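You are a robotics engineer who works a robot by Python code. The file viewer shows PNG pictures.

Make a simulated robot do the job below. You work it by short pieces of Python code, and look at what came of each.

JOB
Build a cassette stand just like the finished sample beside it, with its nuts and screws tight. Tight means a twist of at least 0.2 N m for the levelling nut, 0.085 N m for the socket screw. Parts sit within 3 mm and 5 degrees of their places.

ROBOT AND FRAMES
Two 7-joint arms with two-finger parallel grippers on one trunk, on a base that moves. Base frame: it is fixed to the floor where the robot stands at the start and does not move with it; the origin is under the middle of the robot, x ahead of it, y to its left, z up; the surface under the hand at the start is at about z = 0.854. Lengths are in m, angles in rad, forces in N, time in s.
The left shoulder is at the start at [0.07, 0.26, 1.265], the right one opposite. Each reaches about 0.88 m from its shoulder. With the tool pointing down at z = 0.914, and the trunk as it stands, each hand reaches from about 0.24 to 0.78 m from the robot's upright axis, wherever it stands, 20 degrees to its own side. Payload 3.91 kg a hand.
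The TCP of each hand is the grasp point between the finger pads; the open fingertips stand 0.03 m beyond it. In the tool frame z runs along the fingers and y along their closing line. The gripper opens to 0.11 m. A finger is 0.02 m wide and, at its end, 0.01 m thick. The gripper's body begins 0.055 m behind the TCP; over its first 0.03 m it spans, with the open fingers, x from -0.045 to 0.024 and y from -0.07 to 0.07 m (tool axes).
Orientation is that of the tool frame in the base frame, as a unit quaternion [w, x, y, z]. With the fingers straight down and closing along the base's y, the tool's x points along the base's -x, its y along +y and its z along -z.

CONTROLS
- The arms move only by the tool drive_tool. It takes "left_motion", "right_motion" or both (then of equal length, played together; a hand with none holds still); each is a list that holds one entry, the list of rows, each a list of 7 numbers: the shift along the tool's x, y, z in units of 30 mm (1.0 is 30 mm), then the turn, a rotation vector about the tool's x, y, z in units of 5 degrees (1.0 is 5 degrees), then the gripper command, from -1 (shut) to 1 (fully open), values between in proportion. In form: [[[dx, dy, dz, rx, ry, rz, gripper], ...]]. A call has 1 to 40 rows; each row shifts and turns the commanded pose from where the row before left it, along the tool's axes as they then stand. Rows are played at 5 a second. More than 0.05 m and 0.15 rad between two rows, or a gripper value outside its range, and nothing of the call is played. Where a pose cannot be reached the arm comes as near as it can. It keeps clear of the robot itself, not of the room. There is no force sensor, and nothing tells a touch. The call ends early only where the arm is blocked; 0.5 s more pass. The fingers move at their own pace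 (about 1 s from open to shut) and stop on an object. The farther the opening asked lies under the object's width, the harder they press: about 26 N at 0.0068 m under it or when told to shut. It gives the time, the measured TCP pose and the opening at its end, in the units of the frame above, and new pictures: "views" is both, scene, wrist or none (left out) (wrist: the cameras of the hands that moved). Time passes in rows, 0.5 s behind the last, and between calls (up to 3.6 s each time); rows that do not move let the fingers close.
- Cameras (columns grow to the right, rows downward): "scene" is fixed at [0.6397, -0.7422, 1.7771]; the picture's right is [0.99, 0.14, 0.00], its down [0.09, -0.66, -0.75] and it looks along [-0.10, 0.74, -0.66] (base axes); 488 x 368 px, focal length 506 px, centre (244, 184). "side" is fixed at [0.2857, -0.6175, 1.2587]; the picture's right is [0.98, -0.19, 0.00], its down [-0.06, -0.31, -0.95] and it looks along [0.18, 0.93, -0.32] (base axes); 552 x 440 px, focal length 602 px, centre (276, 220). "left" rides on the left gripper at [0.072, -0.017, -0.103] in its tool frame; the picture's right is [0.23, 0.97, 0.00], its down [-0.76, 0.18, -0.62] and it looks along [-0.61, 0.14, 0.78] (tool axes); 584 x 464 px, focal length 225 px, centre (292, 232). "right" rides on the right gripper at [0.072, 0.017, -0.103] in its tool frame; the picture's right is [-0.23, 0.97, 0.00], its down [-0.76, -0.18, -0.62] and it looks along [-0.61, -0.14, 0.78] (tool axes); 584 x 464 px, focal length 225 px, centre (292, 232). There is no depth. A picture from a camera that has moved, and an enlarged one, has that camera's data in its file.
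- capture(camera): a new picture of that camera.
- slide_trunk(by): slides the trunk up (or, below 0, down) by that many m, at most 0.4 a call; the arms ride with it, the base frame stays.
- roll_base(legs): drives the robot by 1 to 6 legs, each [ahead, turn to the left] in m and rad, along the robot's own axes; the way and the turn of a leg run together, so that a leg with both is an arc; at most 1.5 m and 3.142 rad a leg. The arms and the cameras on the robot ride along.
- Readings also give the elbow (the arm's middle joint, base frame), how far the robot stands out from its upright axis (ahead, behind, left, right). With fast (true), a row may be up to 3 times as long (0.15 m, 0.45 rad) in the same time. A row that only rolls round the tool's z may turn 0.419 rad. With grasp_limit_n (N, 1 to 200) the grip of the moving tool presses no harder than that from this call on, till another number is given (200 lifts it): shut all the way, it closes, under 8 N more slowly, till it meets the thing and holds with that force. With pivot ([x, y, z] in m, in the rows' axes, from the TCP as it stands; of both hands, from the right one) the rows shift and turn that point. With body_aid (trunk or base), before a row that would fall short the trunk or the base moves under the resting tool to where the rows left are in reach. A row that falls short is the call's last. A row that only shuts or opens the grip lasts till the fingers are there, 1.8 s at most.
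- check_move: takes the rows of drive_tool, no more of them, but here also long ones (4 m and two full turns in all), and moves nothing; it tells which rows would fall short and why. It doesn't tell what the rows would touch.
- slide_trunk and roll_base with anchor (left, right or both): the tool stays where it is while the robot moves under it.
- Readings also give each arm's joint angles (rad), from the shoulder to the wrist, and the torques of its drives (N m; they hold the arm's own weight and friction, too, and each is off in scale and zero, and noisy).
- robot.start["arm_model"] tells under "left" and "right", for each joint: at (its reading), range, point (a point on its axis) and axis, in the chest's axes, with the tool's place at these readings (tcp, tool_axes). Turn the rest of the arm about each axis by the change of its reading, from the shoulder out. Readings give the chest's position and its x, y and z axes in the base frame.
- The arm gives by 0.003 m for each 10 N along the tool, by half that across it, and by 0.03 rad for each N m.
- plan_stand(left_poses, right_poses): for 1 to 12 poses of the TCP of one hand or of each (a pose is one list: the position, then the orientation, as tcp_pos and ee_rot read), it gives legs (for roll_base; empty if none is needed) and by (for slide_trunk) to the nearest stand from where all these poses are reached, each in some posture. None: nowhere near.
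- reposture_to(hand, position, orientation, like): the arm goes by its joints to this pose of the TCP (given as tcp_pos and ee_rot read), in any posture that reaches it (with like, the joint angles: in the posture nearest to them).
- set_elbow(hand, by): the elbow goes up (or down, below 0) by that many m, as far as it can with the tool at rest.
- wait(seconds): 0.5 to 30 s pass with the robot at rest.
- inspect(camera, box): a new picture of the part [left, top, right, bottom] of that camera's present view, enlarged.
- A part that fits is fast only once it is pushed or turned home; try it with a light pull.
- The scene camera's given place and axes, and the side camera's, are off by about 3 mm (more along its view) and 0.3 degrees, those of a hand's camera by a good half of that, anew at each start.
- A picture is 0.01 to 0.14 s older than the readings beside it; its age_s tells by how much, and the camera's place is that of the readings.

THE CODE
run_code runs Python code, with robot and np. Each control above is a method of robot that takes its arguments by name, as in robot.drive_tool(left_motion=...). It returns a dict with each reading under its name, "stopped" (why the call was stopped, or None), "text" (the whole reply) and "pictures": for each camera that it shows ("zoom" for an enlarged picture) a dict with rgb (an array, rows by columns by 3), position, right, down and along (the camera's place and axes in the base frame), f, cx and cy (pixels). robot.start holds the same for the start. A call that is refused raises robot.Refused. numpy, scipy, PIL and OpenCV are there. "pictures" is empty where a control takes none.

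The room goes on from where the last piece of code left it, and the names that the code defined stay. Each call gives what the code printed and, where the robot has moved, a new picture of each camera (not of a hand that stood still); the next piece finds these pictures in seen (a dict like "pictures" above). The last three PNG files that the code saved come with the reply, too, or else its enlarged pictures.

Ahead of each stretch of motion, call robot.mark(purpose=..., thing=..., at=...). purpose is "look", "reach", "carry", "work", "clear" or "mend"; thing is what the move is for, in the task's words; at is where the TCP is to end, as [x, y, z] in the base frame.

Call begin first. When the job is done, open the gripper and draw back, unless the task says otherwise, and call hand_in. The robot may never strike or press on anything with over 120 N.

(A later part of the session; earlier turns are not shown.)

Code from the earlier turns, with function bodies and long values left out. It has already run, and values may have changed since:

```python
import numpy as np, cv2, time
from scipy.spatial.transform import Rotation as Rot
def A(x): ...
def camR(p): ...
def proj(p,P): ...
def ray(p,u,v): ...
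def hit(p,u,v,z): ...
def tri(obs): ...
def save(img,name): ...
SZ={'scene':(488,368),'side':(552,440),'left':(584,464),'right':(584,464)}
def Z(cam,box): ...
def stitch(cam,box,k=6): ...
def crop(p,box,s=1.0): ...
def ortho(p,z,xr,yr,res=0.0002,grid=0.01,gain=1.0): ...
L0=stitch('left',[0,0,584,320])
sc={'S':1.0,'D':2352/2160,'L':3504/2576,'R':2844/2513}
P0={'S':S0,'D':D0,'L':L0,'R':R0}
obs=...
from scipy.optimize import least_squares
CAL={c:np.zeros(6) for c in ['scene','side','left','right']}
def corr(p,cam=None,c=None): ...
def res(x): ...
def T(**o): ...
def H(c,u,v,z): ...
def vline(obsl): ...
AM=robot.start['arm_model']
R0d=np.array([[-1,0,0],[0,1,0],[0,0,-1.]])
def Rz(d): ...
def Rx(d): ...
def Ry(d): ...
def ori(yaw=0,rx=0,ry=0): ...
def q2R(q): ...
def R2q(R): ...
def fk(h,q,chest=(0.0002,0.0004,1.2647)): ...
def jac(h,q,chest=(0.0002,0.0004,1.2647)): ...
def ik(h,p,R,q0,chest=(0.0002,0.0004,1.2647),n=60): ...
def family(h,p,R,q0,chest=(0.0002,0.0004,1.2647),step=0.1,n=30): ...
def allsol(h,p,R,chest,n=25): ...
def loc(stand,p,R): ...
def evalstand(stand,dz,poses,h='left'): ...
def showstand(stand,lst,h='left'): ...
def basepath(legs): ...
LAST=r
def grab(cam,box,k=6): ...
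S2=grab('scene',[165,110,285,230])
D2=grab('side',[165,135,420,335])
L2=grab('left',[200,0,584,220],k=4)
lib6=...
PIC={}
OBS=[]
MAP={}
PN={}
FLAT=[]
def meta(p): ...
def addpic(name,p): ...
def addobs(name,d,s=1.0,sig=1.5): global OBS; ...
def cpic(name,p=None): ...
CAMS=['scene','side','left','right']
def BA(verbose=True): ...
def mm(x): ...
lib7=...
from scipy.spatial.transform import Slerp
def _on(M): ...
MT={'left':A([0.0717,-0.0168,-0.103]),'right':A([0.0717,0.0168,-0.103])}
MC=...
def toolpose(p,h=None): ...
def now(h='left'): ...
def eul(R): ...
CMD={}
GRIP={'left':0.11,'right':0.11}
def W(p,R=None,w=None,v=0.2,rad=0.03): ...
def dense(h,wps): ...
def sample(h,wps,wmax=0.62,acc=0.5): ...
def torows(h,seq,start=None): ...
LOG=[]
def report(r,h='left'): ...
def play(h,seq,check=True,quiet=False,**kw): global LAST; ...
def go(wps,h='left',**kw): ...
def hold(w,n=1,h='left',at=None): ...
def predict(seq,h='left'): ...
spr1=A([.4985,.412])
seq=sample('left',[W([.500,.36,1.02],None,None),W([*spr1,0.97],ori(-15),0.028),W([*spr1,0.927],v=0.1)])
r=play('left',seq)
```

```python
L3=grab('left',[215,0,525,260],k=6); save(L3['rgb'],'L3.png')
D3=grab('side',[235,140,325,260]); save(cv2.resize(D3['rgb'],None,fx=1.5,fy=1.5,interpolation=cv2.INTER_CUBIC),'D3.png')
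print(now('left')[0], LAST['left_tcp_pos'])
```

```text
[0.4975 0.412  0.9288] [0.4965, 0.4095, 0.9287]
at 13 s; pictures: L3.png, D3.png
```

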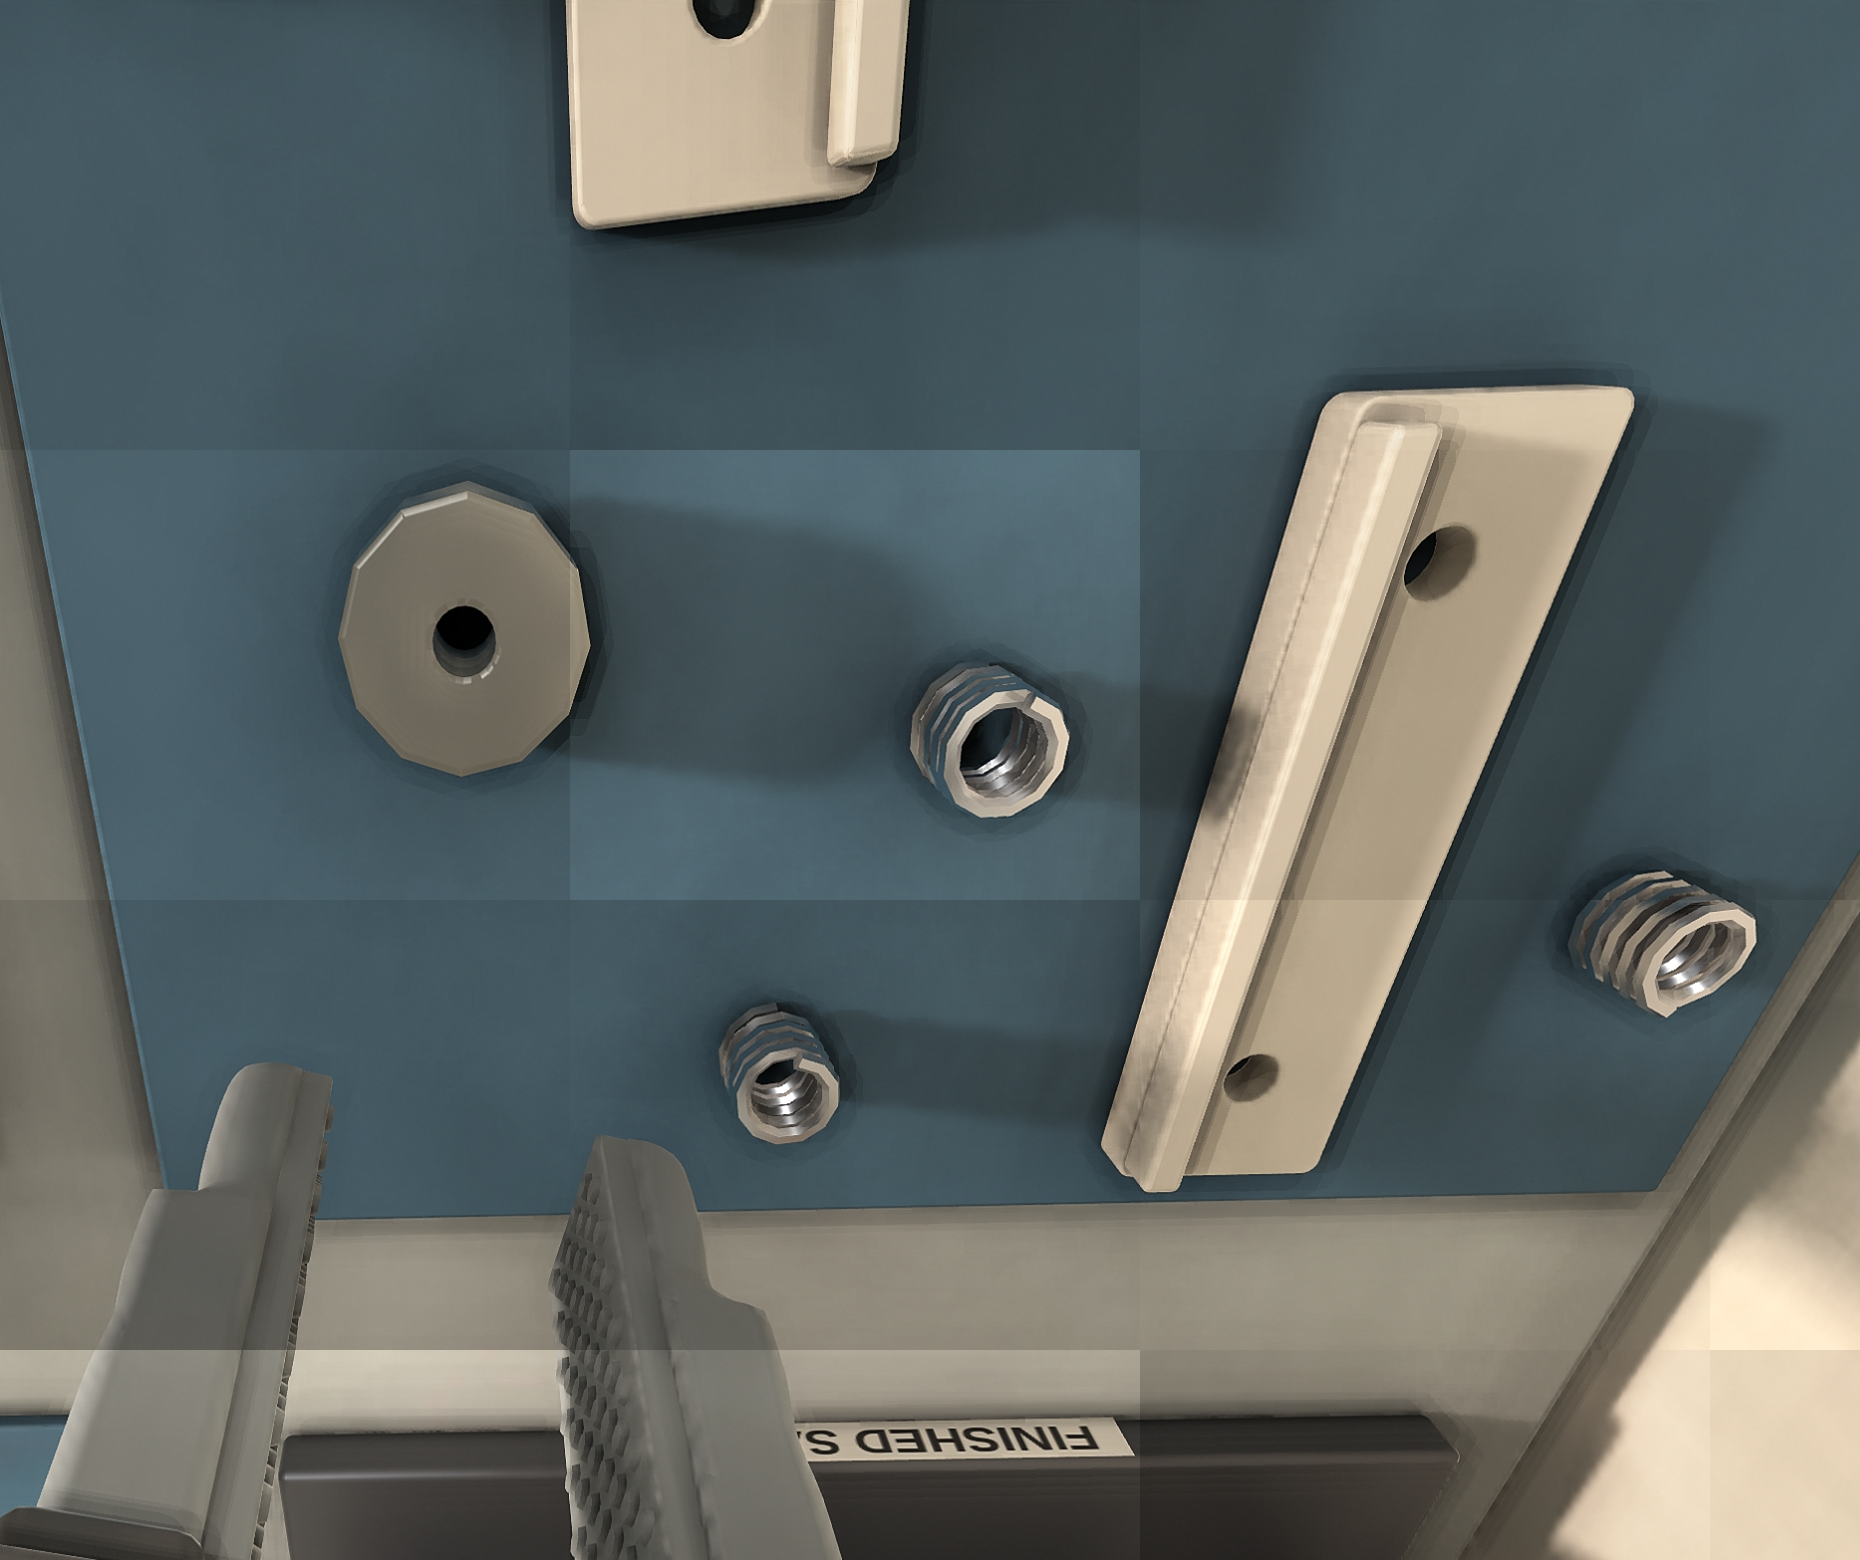

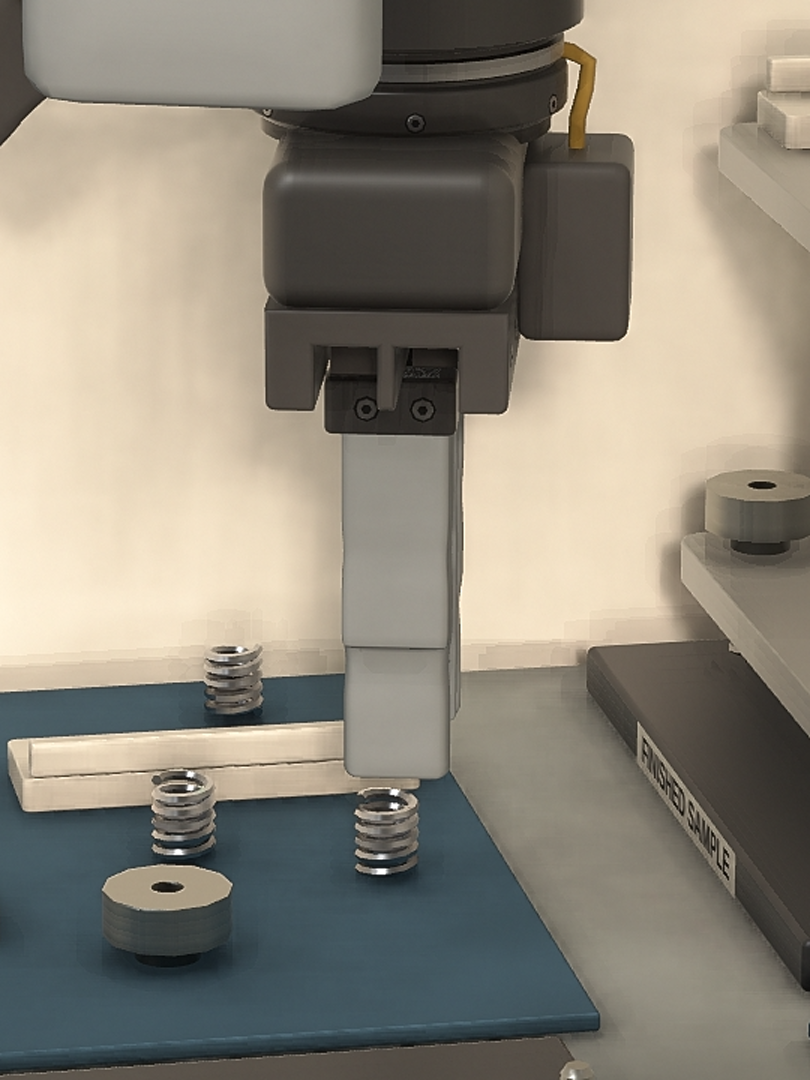

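```python
addpic('L3',L3); addpic('D3',D3)
addobs('L3',dict(nutA=(465,644),railF1=(1440,563),railF2=(1251,1078),spr2=(788,1097),spr3=(1700,957),matLf=(1657,1189),spr1b=(1007,753)),sig=2)
addobs('D3',dict(nutA=(168,887),spr2=(387,799),spr1b=(184,780),spr3=(233,650),sNutL=(762,485)),1/1.5,sig=2)
addobs('L0',dict(railF1=(2257,367),railF2=(2103,586),spr2=(1943,530),spr3=(2284,567),matLf=(2211,699)),sc['L'],sig=2)
addobs('S0',dict(spr2=(805,391),spr3=(803,266)),sig=2)
FLAT.append(['railN1','railN2','railF1','railF2']); FLAT.append(['spr2','spr3','spr1b']); FLAT[3].append('matLf')
BA()
for k in ['spr1b','spr2','spr3','nutA','railF1','railF2','matLf','studF','studR','studL']: print(k,mm(MAP[k]))
def tooltri(p,u,v,z=None,y=None,x=None):
    """pixel of a hand picture -> tool frame, on a plane of the tool frame"""
    pt,R=toolpose(p); o,d=ray(corr(p),u,v); o=R.T@(o-pt); d=R.T@d
    i,val=(2,z) if z is not None else (1,y) if y is not None else (0,x)
    return o+d*(val-o[i])/d[i]
print('finger corners',mm(tooltri(L3,332,1076,z=0.03)),mm(tooltri(L3,600,1136,z=0.03)),mm(tooltri(L3,548,1283,z=0.03)))
print('open',[mm(tooltri(L0,u*sc['L'],v*sc['L'],z=0.03)) for u,v in [(899,730),(899,865),(1645,890),(1592,985)]])
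S3=grab('scene',[180,110,345,335],k=4); save(S3['rgb'],'S3.png')
```

```text
rms 0.36
scene [ 2.72 -1.12 -8.58] [ 0.138 -0.109  0.231]
side [ 0.44  0.43 -1.77] [-0.177  0.075 -0.133]
left [-0.18 -0.99 -0.75] [ 0.027 -0.081  0.012]
right [0.75 0.05 1.12] [-0.037  0.067  0.167]
L0 [ 0.66 -0.16  0.12] [ 0.007 -0.011  0.03 ]
R0 [0.27 0.02 0.15] [-0.011  0.019  0.045]
L2 [ 0.24 -0.24  0.05] [-0.003  0.017 -0.032]
L3 [-1.06  0.05 -0.26] [ 0.005 -0.029  0.005]
spr1b [462.6 472.2 870.1]
spr2 [503.7 452.6 870.1]
spr3 [489.  561.3 870.1]
nutA [449.8 412.3 868.9]
railF1 [447.  517.4 862.3]
railF2 [507.  516.9 862.3]
matLf [531.9 589.5 852.9]
studF [494.  236.3 896.9]
studR [381.7 157.2 896.9]
studL [382.5 317.1 896.9]
finger corners [  8.5 -16.6  30. ] [ 8.2 13.2 30. ] [-11.8  12.8  30. ]
open [array([  8.2, -57.8,  30. ]), array([-13.6, -58. ,  30. ]), array([ 8.1, 54.4, 30. ]), array([-10.7,  54. ,  30. ])]
at 13 s; pictures: S3.png
```

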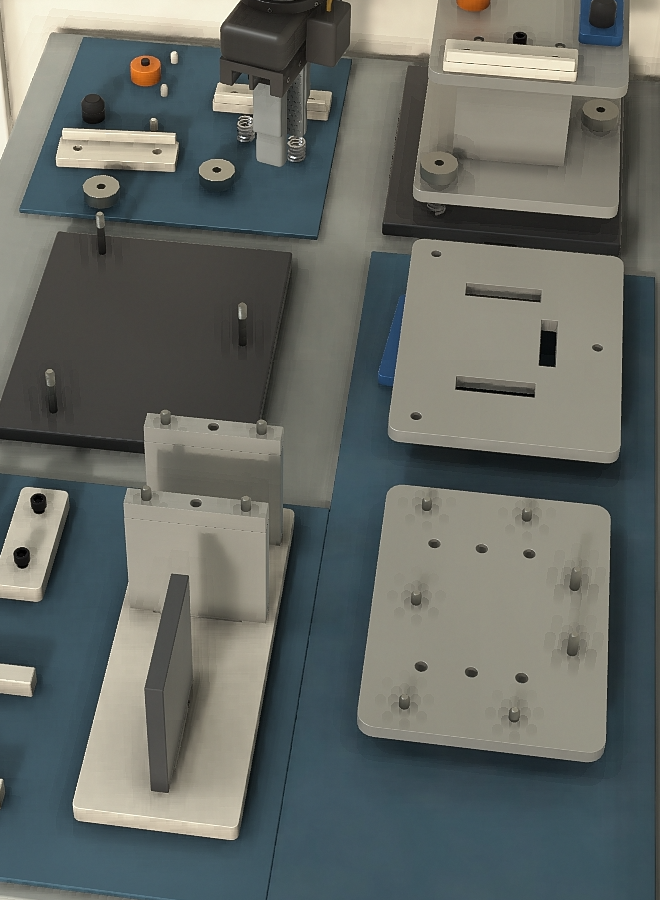

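```python
src=open('lib6.py').read()
src=src.replace("PIC={}; OBS=[]; MAP={}; PN={}; FLAT=[]","")
src=src.replace("A([.001,.001,.001,.0015,.0015,.0015])","PSIG")
src=src.replace("        for g in fl: r.append(","        for n,u,v,T,sg in TOBS:\n            i=CAMS.index(PIC[n]['cam']); pt,Rt=toolpose(PIC[n]); r.append((proj(corr(PIC[n],c=x[6*i:6*i+6]),pt+Rt@A(T))-A([u,v]))/sg)\n        for g in fl: r.append(")
open('lib6.py','w').write(src); exec(src)
s=sc['L']; e=0.00105
TOBS=[('L3',332,1076,[.0098,-.01385-e,.03],4),('L3',600,1136,[.0098,.01385+e,.03],4),('L3',548,1283,[-.0098,.01385+e,.03],4),
      ('L0',899*s,730*s,[.0098,-.055-e,.03],5),('L0',1645*s,890*s,[.0098,.055+e,.03],5),('L0',1592*s,985*s,[-.0098,.055+e,.03],5)]
for PSIG in (A([.001]*3+[.0015]*3),A([.0001]*3+[.0002]*3)):
    BA()
    for k in ['spr1b','spr2','spr3','nutA','railF1','railF2','matLf','studF','studR','studL','H1','H2','H3']: print(k,mm(MAP[k]),end='; ')
    print([ (proj(corr(PIC[n]),toolpose(PIC[n])[0]+toolpose(PIC[n])[1]@A(T))-A([u,v])).round(1) for n,u,v,T,sg in TOBS])
```

```text
rms 0.37
scene [ 2.65 -1.86 -7.79] [ 0.157 -0.14   0.21 ]
side [-0.28  0.15 -0.83] [-0.169  0.034 -0.136]
left [ 1.77 -1.81 -1.45] [ 0.033 -0.043 -0.008]
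right [ 1.71 -0.62  0.43] [-0.023  0.094  0.147]
L0 [0.63 0.19 0.37] [-0.004 -0.014  0.029]
R0 [ 0.58 -0.23  0.06] [-0.007  0.027  0.041]
L2 [-0.2  -0.17  0.04] [-0.004  0.005 -0.038]
L3 [-1.19 -0.11 -0.33] [ 0.008 -0.03   0.002]
spr1b [461.4 474.1 870. ]; spr2 [502.5 454.5 870. ]; spr3 [487.7 563.4 869.9]; nutA [448.6 414.2 868.8]; railF1 [445.7 519.4 862.2]; railF2 [505.7 518.9 862.2]; matLf [530.6 591.7 852.7]; studF [493.  238.1 896.8]; studR [380.6 158.8 896.8]; studL [381.3 318.9 896.8]; H1 [615.7 325.  881.4]; H2 [614.2 165.  881.4]; H3 [726.7 243.8 881.4]; [array([-0.9,  1.4]), array([-0., -1.]), array([ 4. , -2.5]), array([-0. , -0.9]), array([-0.6, -1.3]), array([0.2, 4.5])]
rms 0.49
scene [ 3.35 -1.67 -8.1 ] [ 0.146 -0.124  0.112]
side [ 1.21  0.86 -0.73] [-0.158 -0.002 -0.219]
left [ 1.42 -2.24 -0.44] [-0.114  0.045 -0.032]
right [ 2.45 -0.57  1.62] [-0.09   0.163  0.149]
L0 [0.19 0.23 0.01] [-0.011  0.01   0.011]
R0 [ 0.01 -0.    0.  ] [-0.     0.001  0.001]
L2 [-0.06 -0.07  0.  ] [ 0.007 -0.006 -0.008]
L3 [-0.15 -0.05  0.01] [ 0.002 -0.005 -0.003]
spr1b [462.3 475.  869. ]; spr2 [503.4 455.4 869. ]; spr3 [488.4 564.3 869. ]; nutA [449.5 414.9 867.8]; railF1 [446.5 520.  861.4]; railF2 [506.5 519.7 861.4]; matLf [531.3 592.4 852.1]; studF [494.  238.  896.2]; studR [381.7 158.7 896.2]; studL [382.2 318.6 896.1]; H1 [616.7 325.2 881. ]; H2 [615.3 165.1 881. ]; H3 [727.9 244.2 881. ]; [array([-0.6, -0.5]), array([ 2.2, -2.3]), array([ 5.4, -3. ]), array([-3.3, -3.8]), array([ 3.6, -1.9]), array([3.4, 4.5])]
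at 13 s; pictures: none, as the robot has not moved
```

```python
lib8=r'''
def box_lines(lo,hi):
    c=[A([x,y,z]) for x in(lo[0],hi[0]) for y in(lo[1],hi[1]) for z in(lo[2],hi[2])]
    return [A([c[i],c[j]]) for i in range(8) for j in range(i+1,8) if bin(i^j).count('1')==1]
def circ(c,r,n=48,R=np.eye(3)):
    t=np.linspace(0,2*np.pi,n+1); return A(c)+np.stack([r*np.cos(t),r*np.sin(t),0*t],1)@R.T
def fingers(pose,w):
    p,R=pose; L=box_lines([-.01,w/2,.004],[.01,w/2+.01,.03])+box_lines([-.01,-w/2-.01,.004],[.01,-w/2,.03])
    return [l@R.T+p for l in L]
def over(p,lines,col=(255,0,0),img=None):
    im=np.ascontiguousarray(p['rgb']).copy() if img is None else img
    for l in lines:
        uv=(proj(p,l)-0.5)*16
        cv2.polylines(im,[np.round(uv).astype(np.int32)],False,col,1,cv2.LINE_AA,4)
    return im
def around(p,P,half,s=1.0):
    u,v=proj(p,P); H,Wd=p['rgb'].shape[:2]
    return crop(p,(max(0,int(u-half)),max(0,int(v-half)),min(Wd,int(u+half)),min(H,int(v+half))),s)
def look(cam,P,half=None,k=6,s=1.0):
    """calibrated sharp picture around the point P; half is in native pixels"""
    b=robot.capture(camera=cam)['pictures'][cam]; b['cam']=cam
    u,v=proj(corr(b),P); Wd,H=SZ[cam]
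    hw,hh=(Wd/k/2,H/k/2) if half is None else (half if np.ndim(half) else (half,half))
    l=int(np.clip(u-hw,0,Wd-2*hw)); t=int(np.clip(v-hh,0,H-2*hh))
    if half is None:
        p=Z(cam,[l,t,l+int(2*hw),t+int(2*hh)]); p['cam']=cam
    else: p=grab(cam,[l,t,l+int(2*hw),t+int(2*hh)],k)
    if s!=1: p=crop(p,(0,0,p['rgb'].shape[1],p['rgb'].shape[0]),s)
    return p
def hcat(ims):
    H=max(i.shape[0] for i in ims)
    return np.hstack([np.pad(i,((0,H-i.shape[0]),(0,4),(0,0))) for i in ims])
'''
open('lib8.py','w').write(lib8); exec(lib8)
pose=now('left'); ims=[]
for cam in('side','scene'):
    p=corr(look(cam,pose[0]+A([-.01,0,-.03]),s=1.5))
    L=fingers(pose,0.0277)+[circ([*MAP[k][:2],z],0.0065) for k in('spr2','spr1b') for z in(MAP[k][2],MAP['matLf'][2])]
    ims.append(over(p,L))
save(hcat(ims),'o1.png')
```

```text
at 13 s; pictures: o1.png
```

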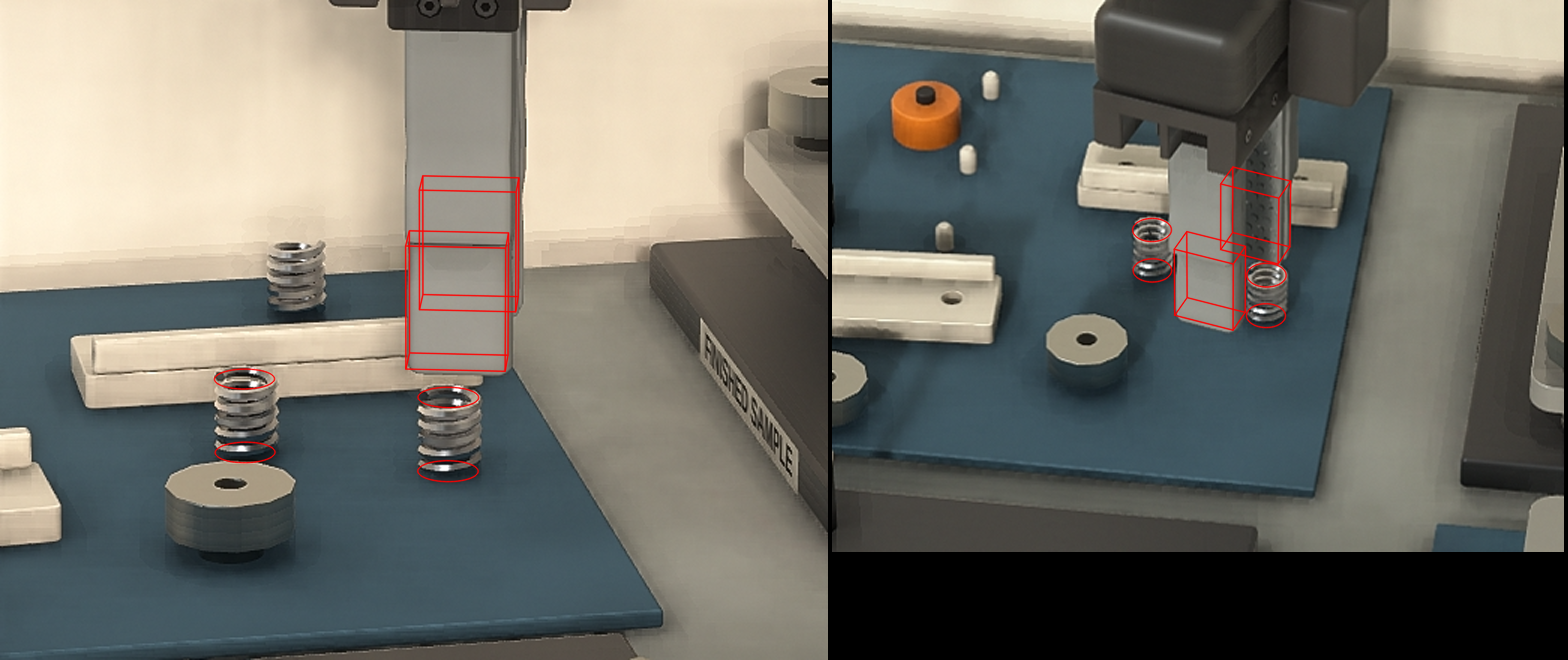

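```python
t=MAP['spr2'][:2]+A([0.0007,0])
robot.mark(purpose='reach',thing='spring',at=[*t,0.886])
seq=sample('left',[W([*t,0.922],rad=0.015),W([*t,0.885],v=0.08)])
predict(seq); r=play('left',seq)
pose=now('left'); ims=[]
for cam in('left','side'):
    p=corr(look(cam,pose[0]+A([0,0,-.02]),s=1.3))
    L=fingers(pose,r['left_width'])+[circ([*MAP[k][:2],z],0.0065) for k in('spr2',) for z in(MAP[k][2],MAP['matLf'][2])]
    ims.append(over(p,L))
save(hcat(ims),'o1.png')
```

```text
rows 5 max elbow y 0.418 max ik err 0.0000 end q [ 1.22  1.18 -2.22  1.01 -0.63  0.34  1.7 ] end elbow [0.334 0.399 1.316]
t 14.1 stopped: None | tcp [503.2 455.1 885.1] [-15.22  -0.15  -0.08] | err [-0.84 -0.29  0.11] [-0.15 -0.08 -0.22] | w 0.0277
   q [1.204, 1.185, -2.192, 1.005, -0.637, 0.33, 1.679] tq [13.69, 7.98, 3.06, -2.16, 0.01, -0.15, -0.05] elbow [0.3295, 0.3982, 1.3175] trunk 0.035
at 14 s; pictures: scene, left, side, o1.png
```

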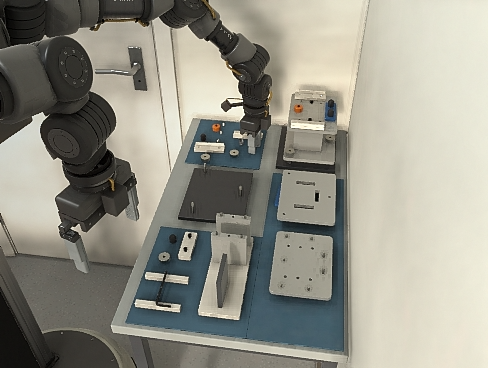

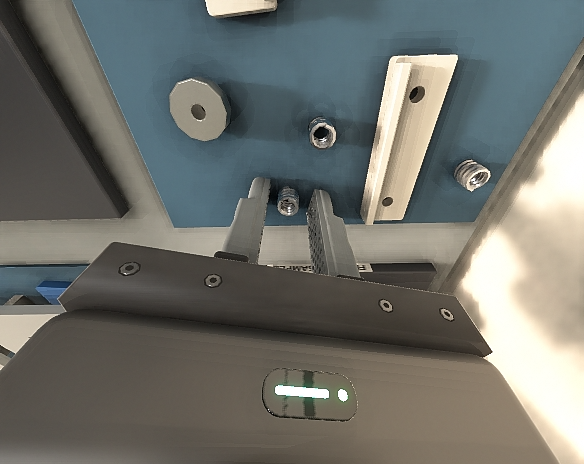

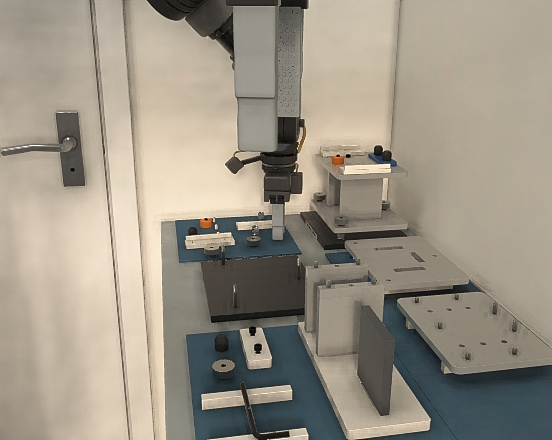

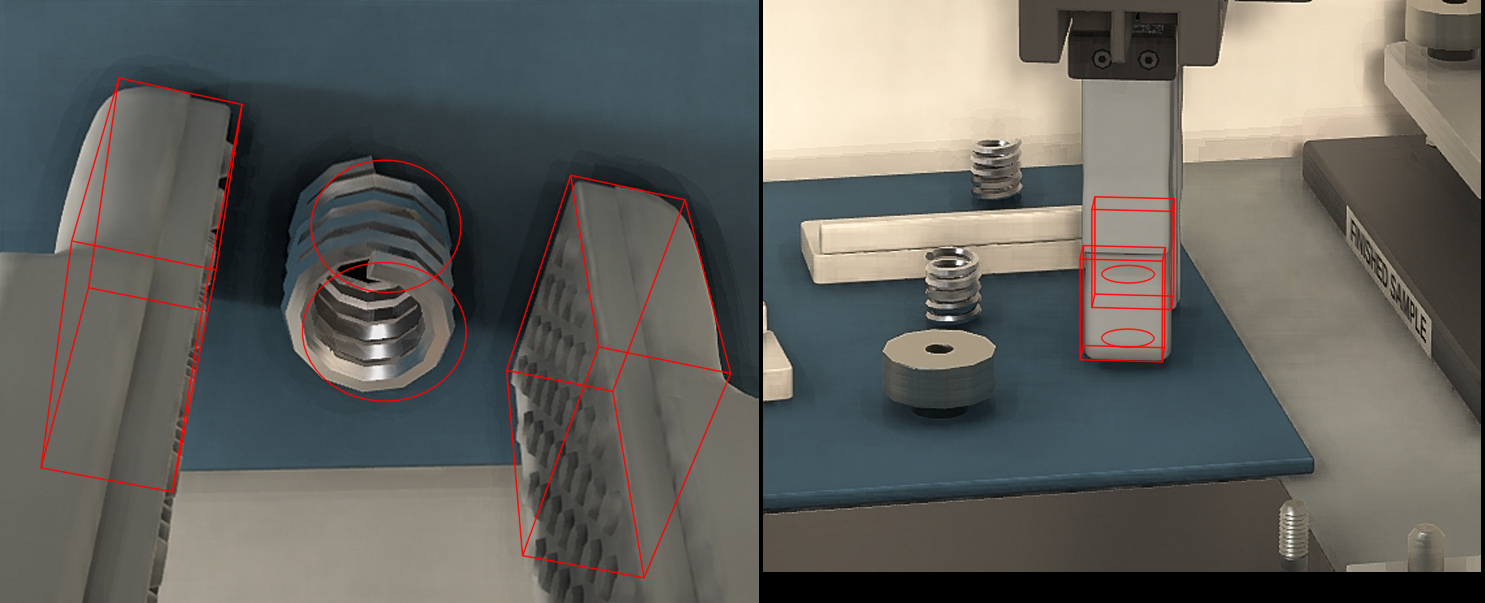

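```python
PSIG=A([.0007]*3+[.001]*3); BA(False)
print({k:mm(MAP[k]).tolist() for k in('studR','studL','studF','matLf')})
print(LAST['left_tcp_pos'])
robot.mark(purpose='reach',thing='spring',at=list(CMD['left'][0]))
r=play('left',hold(0.0,1),grasp_limit_n=10); print(r['left_tcp_pos'])
assert 0.009<r['left_width']<0.015
p0=CMD['left'][0]; t=MAP['studR'][:2]
robot.mark(purpose='carry',thing='spring',at=[*t,0.895])
seq=sample('left',[W([*p0[:2],0.955],rad=0.035),W([*t,0.958],rad=0.02),W([*t,0.937],v=0.08)])
predict(seq); r=play('left',seq); print(r['left_tcp_pos'])
def show(P,lines=(),cams=('left','side'),s=1.3,name='o1.png',half=None,fing=True,pose=None):
    global VW
    pose=pose or now('left'); ims=[]; VW={}
    for cam in cams:
        raw=look(cam,P,half=half,s=s); VW[cam]=raw; p=corr(raw)
        ims.append(over(p,(fingers(pose,LAST['left_width']) if fing else [])+list(lines)))
    print('panel x offsets',np.cumsum([0]+[i.shape[1]+4 for i in ims[:-1]]).tolist())
    save(hcat(ims),name)
show(MAP['studR']+A([0,0,.008]),[circ(MAP['studR'],0.002)],cams=('left','side','scene'),s=1.2)
```

```text
{'studR': [380.7, 158.9, 896.7], 'studL': [381.3, 319.1, 896.6], 'studF': [493.1, 238.2, 896.6], 'matLf': [530.8, 592.1, 852.5]}
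[0.5033, 0.4554, 0.886]
t 15.2 stopped: None | tcp [502.7 454.9 885.4] [-15.21  -0.17  -0.07] | err [-1.36 -0.52  0.4 ] [-0.17 -0.07 -0.21] | w 0.0138
   q [1.204, 1.187, -2.19, 1.009, -0.639, 0.328, 1.679] tq [12.6, 7.2, 2.86, -2.73, 0.11, 0.05, -0.03] elbow [0.3295, 0.3982, 1.3175] trunk 0.035
[0.5028, 0.4552, 0.8862]
rows 13 max elbow y 0.438 max ik err 0.0000 end q [ 1.38  1.05 -2.13  2.07 -0.95 -0.41  2.57] end elbow [0.377 0.356 1.335]
t 18.3 stopped: None | tcp [378.9 160.  937.5] [-15.04  -0.1    0.18] | err [-1.8   1.11  0.47] [-0.1   0.18 -0.04] | w 0.0138
   q [1.347, 1.056, -2.089, 2.07, -0.967, -0.415, 2.559] tq [15.18, 3.56, 4.95, 2.5, 0.05, 0.0, -0.09] elbow [0.3759, 0.3568, 1.3316] trunk 0.035
[0.379, 0.1576, 0.9378]
panel x offsets [0, 705, 1371]
at 18 s; pictures: scene, left, side, o1.png
```

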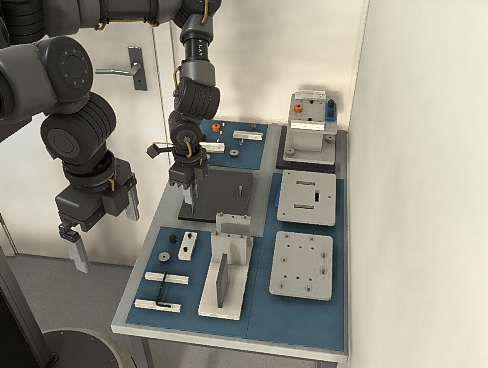

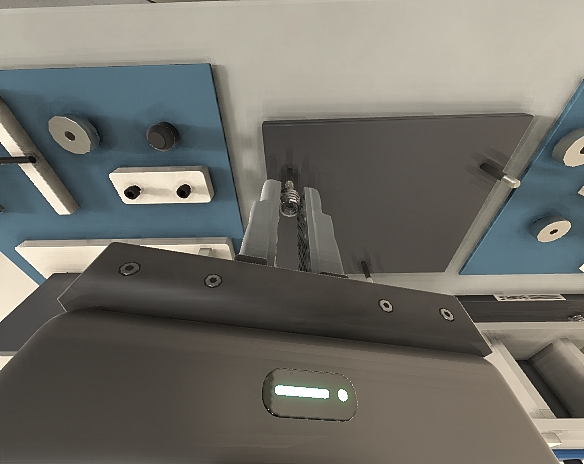

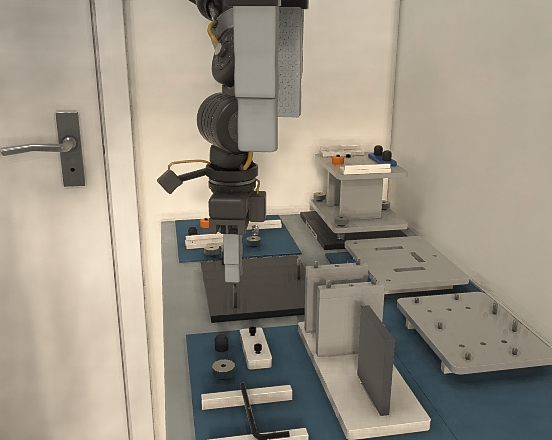

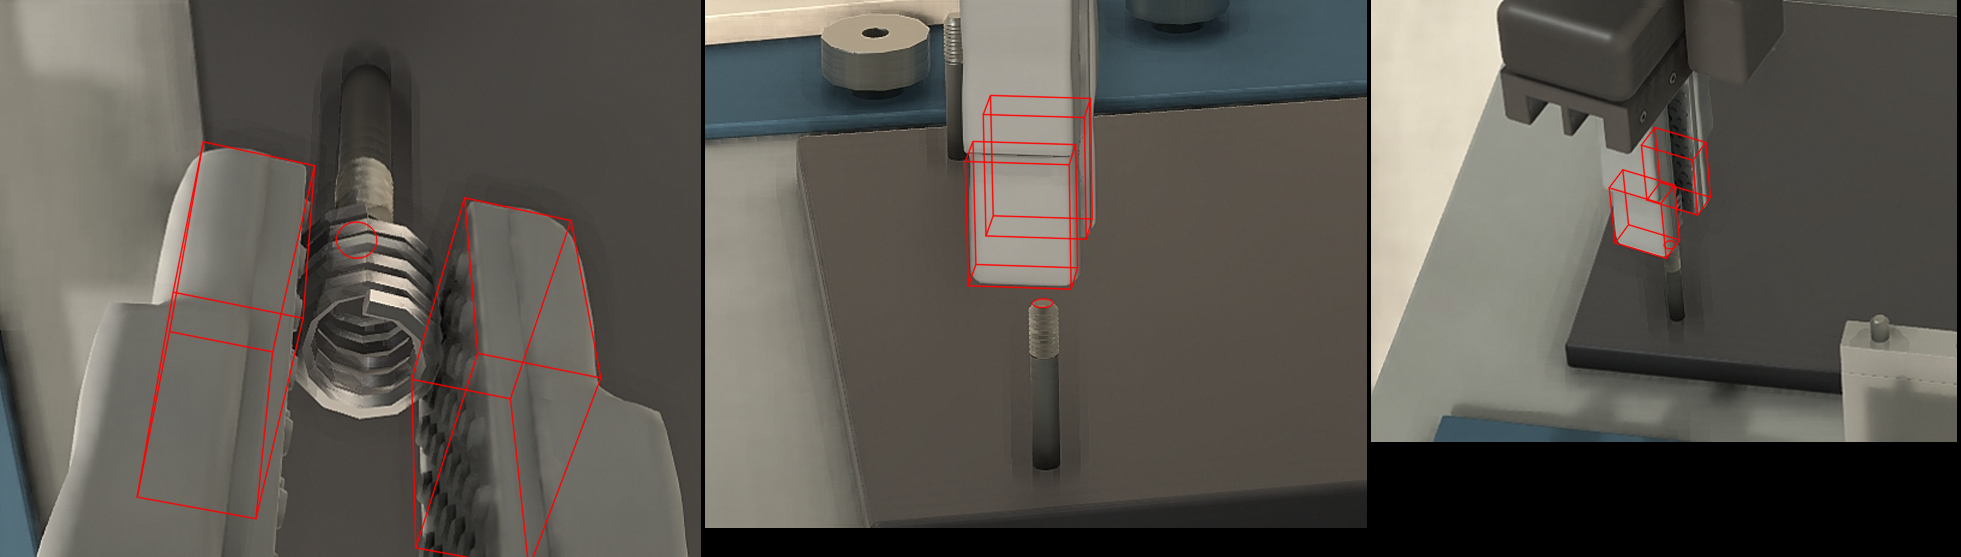

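```python
lib9=r'''
def marks(name,keys,cam='left',half=50,s=2.0,cols=6,fn='m.png'):
    """montage of landmarks about their predicted places; picks go in by pick()"""
    global MK
    b=robot.capture(camera=cam)['pictures'][cam]; b['cam']=cam
    P=crop(b,(0,0,1,1)); P['f']=b['f']*6; P['cx']=b['cx']*6; P['cy']=b['cy']*6
    if name not in PIC: addpic(name,P)
    MK=dict(name=name,tiles={}); tiles=[]; n=int(2*half*s)
    for k in keys:
        X=MAP[k] if isinstance(k,str) else k[1]; k=k if isinstance(k,str) else k[0]
        u,v=proj(cpic(name),X); Wd,H=SZ[cam]
        if not(0<u<Wd*6 and 0<v<H*6): continue
        tw,th=int(Wd/6),int(H/6); l=int(np.clip(u/6-tw/2,0,Wd-tw)); t=int(np.clip(v/6-th/2,0,H-th))
        z=Z(cam,[l,t,l+tw,t+th]); a=P['f']/z['f']*s
        u0,v0=u-half,v-half
        M=np.array([[a,0,(P['cx']-u0)*s-a*z['cx']+0.5*a-0.5],[0,a,(P['cy']-v0)*s-a*z['cy']+0.5*a-0.5]])
        im=cv2.warpAffine(z['rgb'],M,(n,n),flags=cv2.INTER_CUBIC)
        lo,hi=np.percentile(im,[0.5,99.8]); im=np.clip((im-lo)/(hi-lo+1e-6),0,1)**0.8*255; im=np.ascontiguousarray(im.astype(np.uint8))
        i=len(tiles); MK['tiles'][k]=(u0,v0,s,(i%cols)*n,(i//cols)*n)
        cv2.circle(im,(n//2,n//2),1,(255,0,0),-1); cv2.putText(im,k,(3,13),cv2.FONT_HERSHEY_SIMPLEX,0.45,(255,255,0),1)
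        im[-1]=255; im[:,-1]=255; tiles.append(im)
    while len(tiles)%cols and len(tiles)>cols: tiles.append(np.zeros((n,n,3),np.uint8))
    save(np.vstack([np.hstack(tiles[i:i+cols]) for i in range(0,len(tiles),cols)]),fn)
def pick(sig=1.5,**d):
    o={}
    for k,(x,y) in d.items():
        u0,v0,s,ox,oy=MK['tiles'][k]; o[k]=(u0+(x-ox)/s,v0+(y-oy)/s)
    addobs(MK['name'],o,1.0,sig)
def locate(name):
    """pose of one hand picture from the fixed map"""
    O=[o for o in OBS if o[0]==name and o[1] in MAP]
    def res(c):
        q=corr(PIC[name],c=CAL[PIC[name]['cam']]+c)
        return np.r_[np.concatenate([(proj(q,MAP[o[1]])-A(o[2:4]))/o[4] for o in O]),c/PSIG]
    s=least_squares(res,np.zeros(6),x_scale=0.001); PN[name]=s.x
    print(name,'res',np.round(s.fun[:-6],1),'corr',np.round(s.x[:3]*1000,2),np.round(np.degrees(s.x[3:]),3))
    return truepose(name)
def truepose(name):
    m=PIC[name]; return toolpose(corr(m,c=PN[name]),m['cam'])
'''
open('lib9.py','w').write(lib9); exec(lib9)
L4=grab('left',[20,95,584,400],k=4); save(L4['rgb'],'L4.png')
```

```text
at 18 s; pictures: none, as the robot has not moved
```

View /workdir/runs/start0/L4.png

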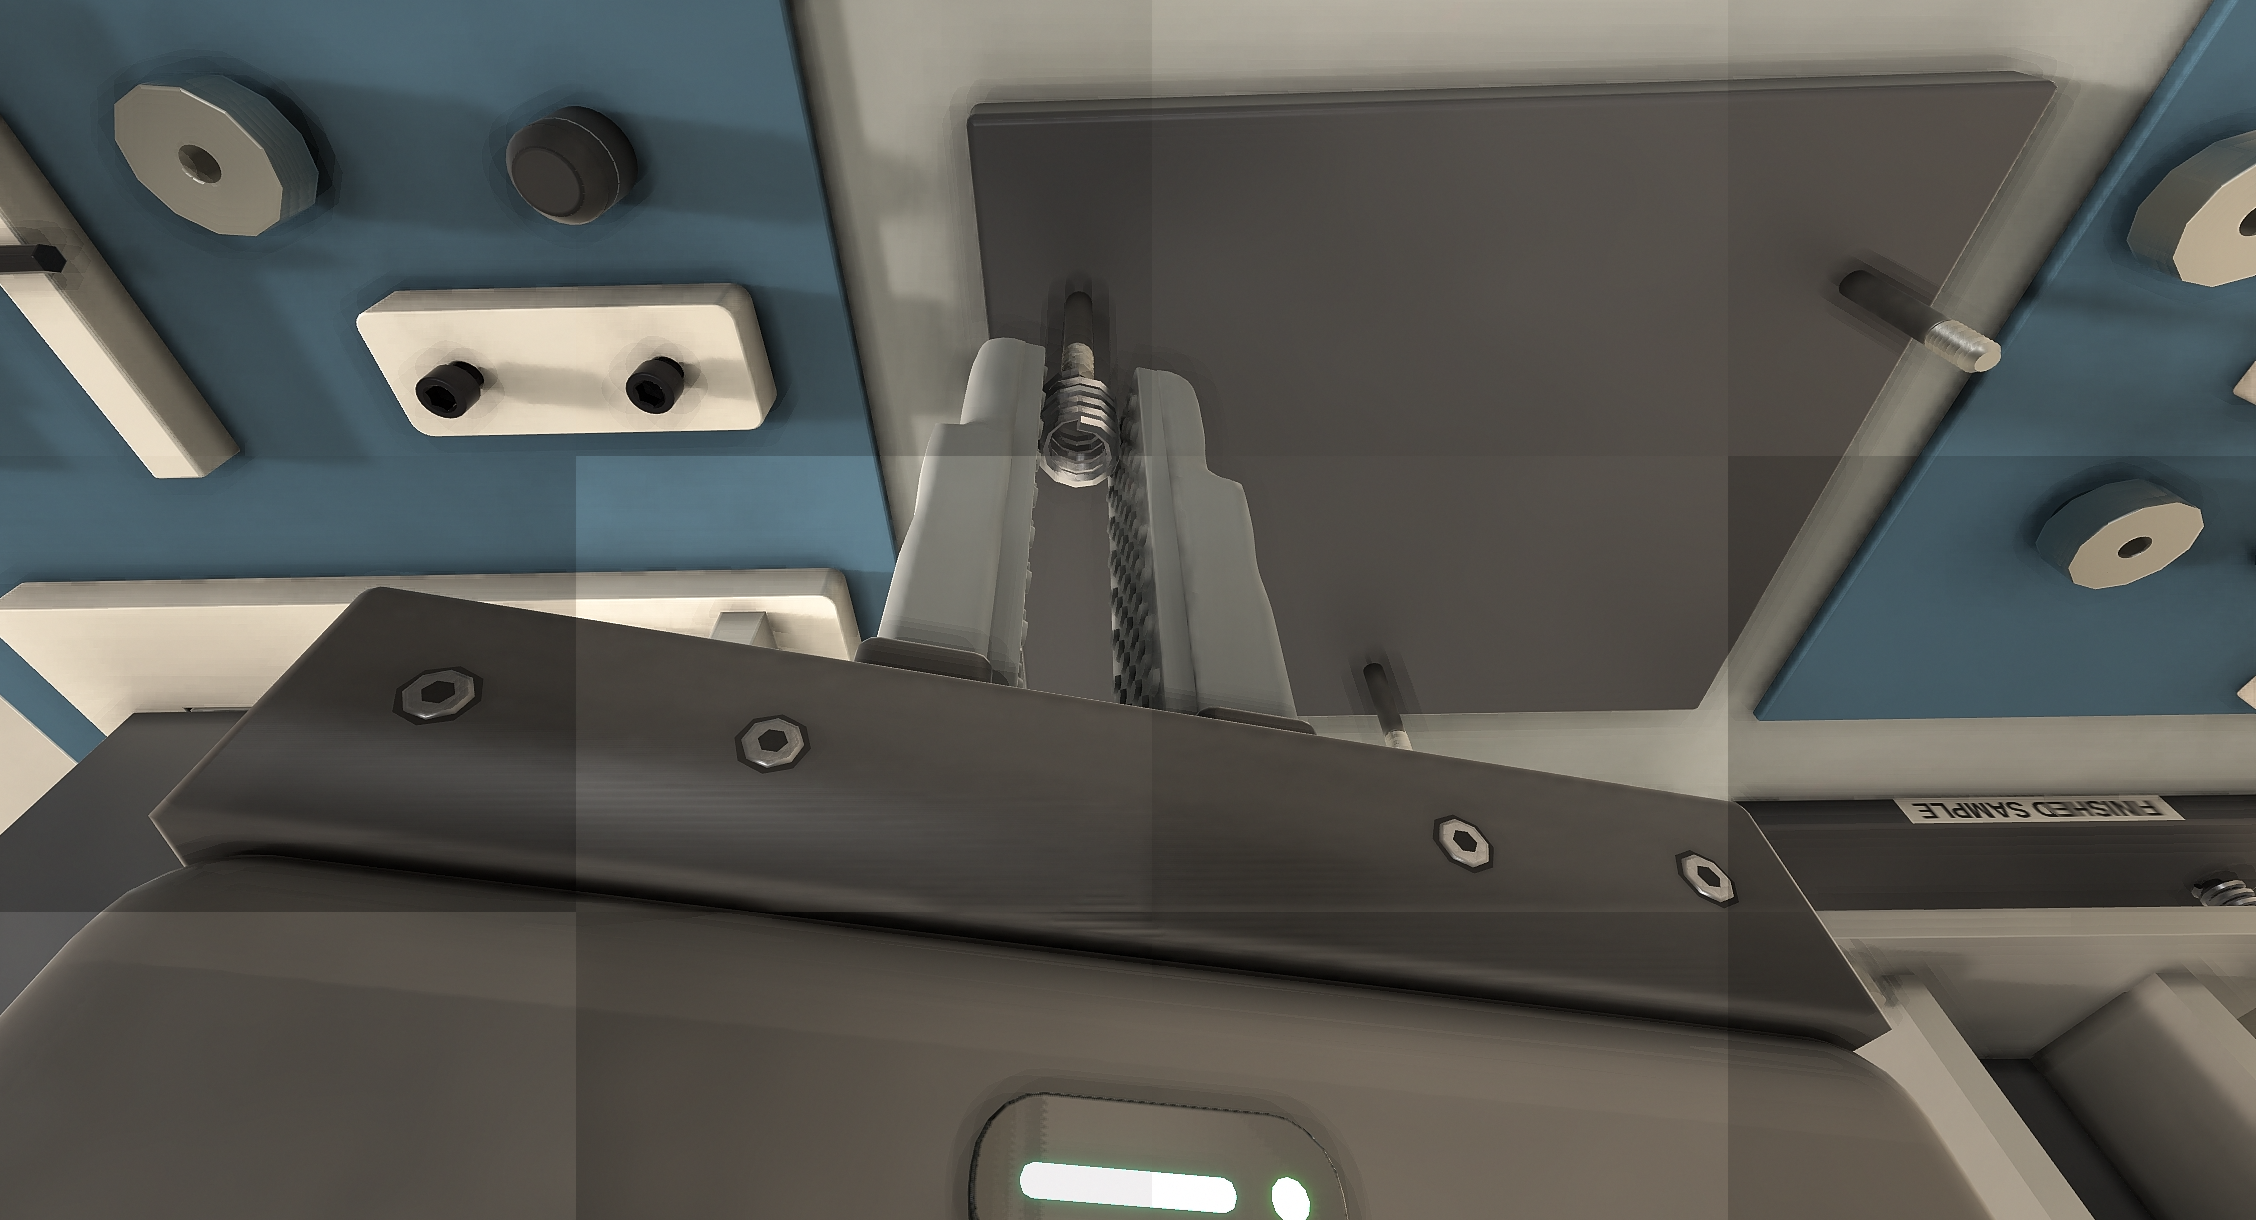

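```python
MAP['capR']=A([.3512,.0645,.8722])
marks('L4m',['nutR','scr1','scr2','capR','studL','studF','nutA','nutB','matLc','matLn'],half=60,cols=5)
```

```text
at 18 s; pictures: m.png
```

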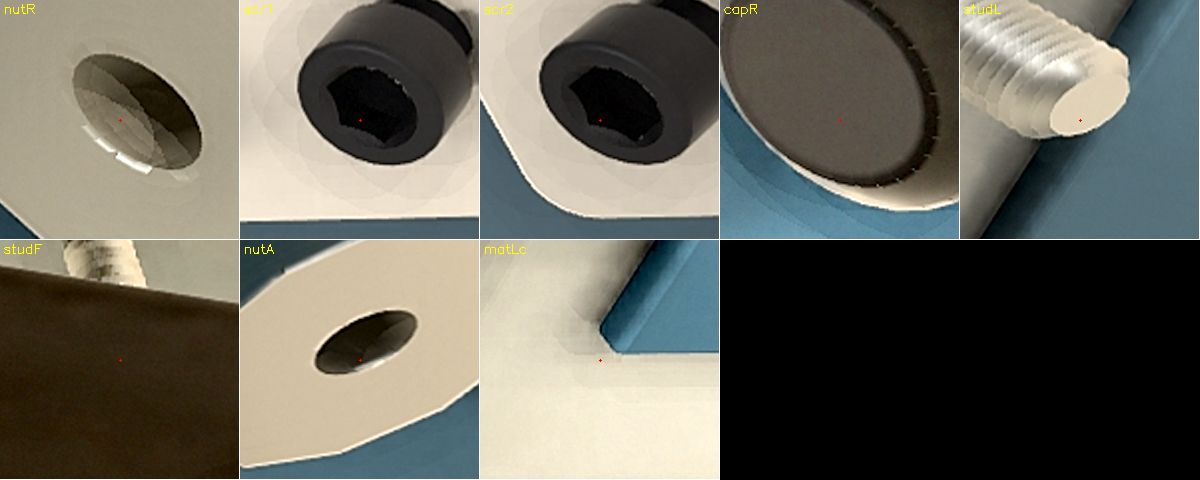

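```python
pick(nutR=(137,112),scr1=(371,107),scr2=(614,107),studL=(1088,105),nutA=(366,342)); pick(sig=4,matLc=(615,351),capR=(827,85))
addobs('S0',dict(capR=(318,934)),sig=2); addobs('D0',dict(capR=(338,1134)),sc['D'],sig=2)
FLAT.append(['scr1','scr2'])
BA()
for k in ['spr1b','spr3','nutA','nutR','capR','scr1','matLf','matRn','studF','studR','studL','H1','H2','H3']: print(k,mm(MAP[k]),end='; ')
p,R=truepose('L4m'); print('\ntrue',mm(p),eul(R),'cmd',mm(CMD['left'][0]))
v=VW['left']
top=tooltri(v,364,356,z=0.0160); print('spring top in tool',mm(top))
print('spring',mm(p+R@top),'stud',mm(MAP['studR']))
q=cpic('L4m',v); print('stud base',mm(hit(q,366,90,0.8617)), proj(q,MAP['studR']))
```

```text
rms 0.4
scene [ 2.32 -1.62 -9.12] [ 0.161 -0.119  0.205]
side [-0.45  0.66 -1.49] [-0.158  0.042 -0.14 ]
left [ 1.77 -1.84 -1.42] [ 0.018 -0.05   0.025]
right [ 1.96 -0.94  0.58] [-0.03   0.121  0.185]
R0 [ 0.31 -0.16  0.04] [-0.004  0.015  0.021]
L2 [-0.24 -0.22 -0.02] [ 0.005  0.01  -0.043]
L3 [-0.56 -0.36 -0.2 ] [ 0.01  -0.014 -0.002]
L4m [-0.35  0.57 -0.12] [-0.013 -0.024  0.031]
spr1b [461.5 475.  869.4]; spr3 [487.8 564.4 869.4]; nutA [448.6 414.9 868.1]; nutR [345.2  -1.1 868.1]; capR [350.   63.4 871.2]; scr1 [391.5  69.6 874.9]; matLf [530.9 592.7 852.1]; matRn [306.9 108.2 852.1]; studF [493.  238.5 896.2]; studR [380.6 159.1 896.3]; studL [381.4 319.5 896.2]; H1 [616.  325.5 880.9]; H2 [614.4 165.2 880.9]; H3 [727.1 244.2 880.9]; 
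true [379.3 159.6 937.9] [-15.07  -0.1    0.17] cmd [380.7 158.9 937. ]
spring top in tool [ 0.3 -0.1 16. ]
spring [378.9 159.6 921.9] stud [380.6 159.1 896.3]
stud base [380.7 159.1 861.7] [362.4132 231.2454]
at 18 s; pictures: none, as the robot has not moved
```

```python
c=CMD['left'][0]+A([0.0015,-0.0005,0])
seq=sample('left',[W([*c[:2],0.934],v=0.02,rad=0.001),W([*c[:2],0.922],v=0.04),W([*c[:2],0.8948],v=0.06)])
r=play('left',seq)
show(MAP['studR']+A([0,0,-.025]),[circ([*MAP['studR'][:2],0.8615],0.007)],cams=('left','side'),s=1.0)
Q0={k:corr(p) for k,p in P0.items()}
print('corner',vline([(Q0['S'],1413,20),(Q0['S'],1390,150),(Q0['D'],1274*sc['D'],20*sc['D']),(Q0['D'],1253*sc['D'],330*sc['D'])]))
```

```text
t 20.1 stopped: None | tcp [382.9 158.4 895.8] [-15.08  -0.07   0.13] | err [0.69 0.02 1.03] [-0.07  0.13 -0.08] | w 0.0132
   q [1.239, 1.011, -2.086, 1.953, -0.86, -0.435, 2.473] tq [15.42, 4.61, 4.49, 2.75, -0.03, -0.05, -0.03] elbow [0.3762, 0.3483, 1.3035] trunk 0.035
panel x offsets [0, 588]
corner [0.7858 0.612 ]
at 20 s; pictures: scene, left, side, o1.png
```

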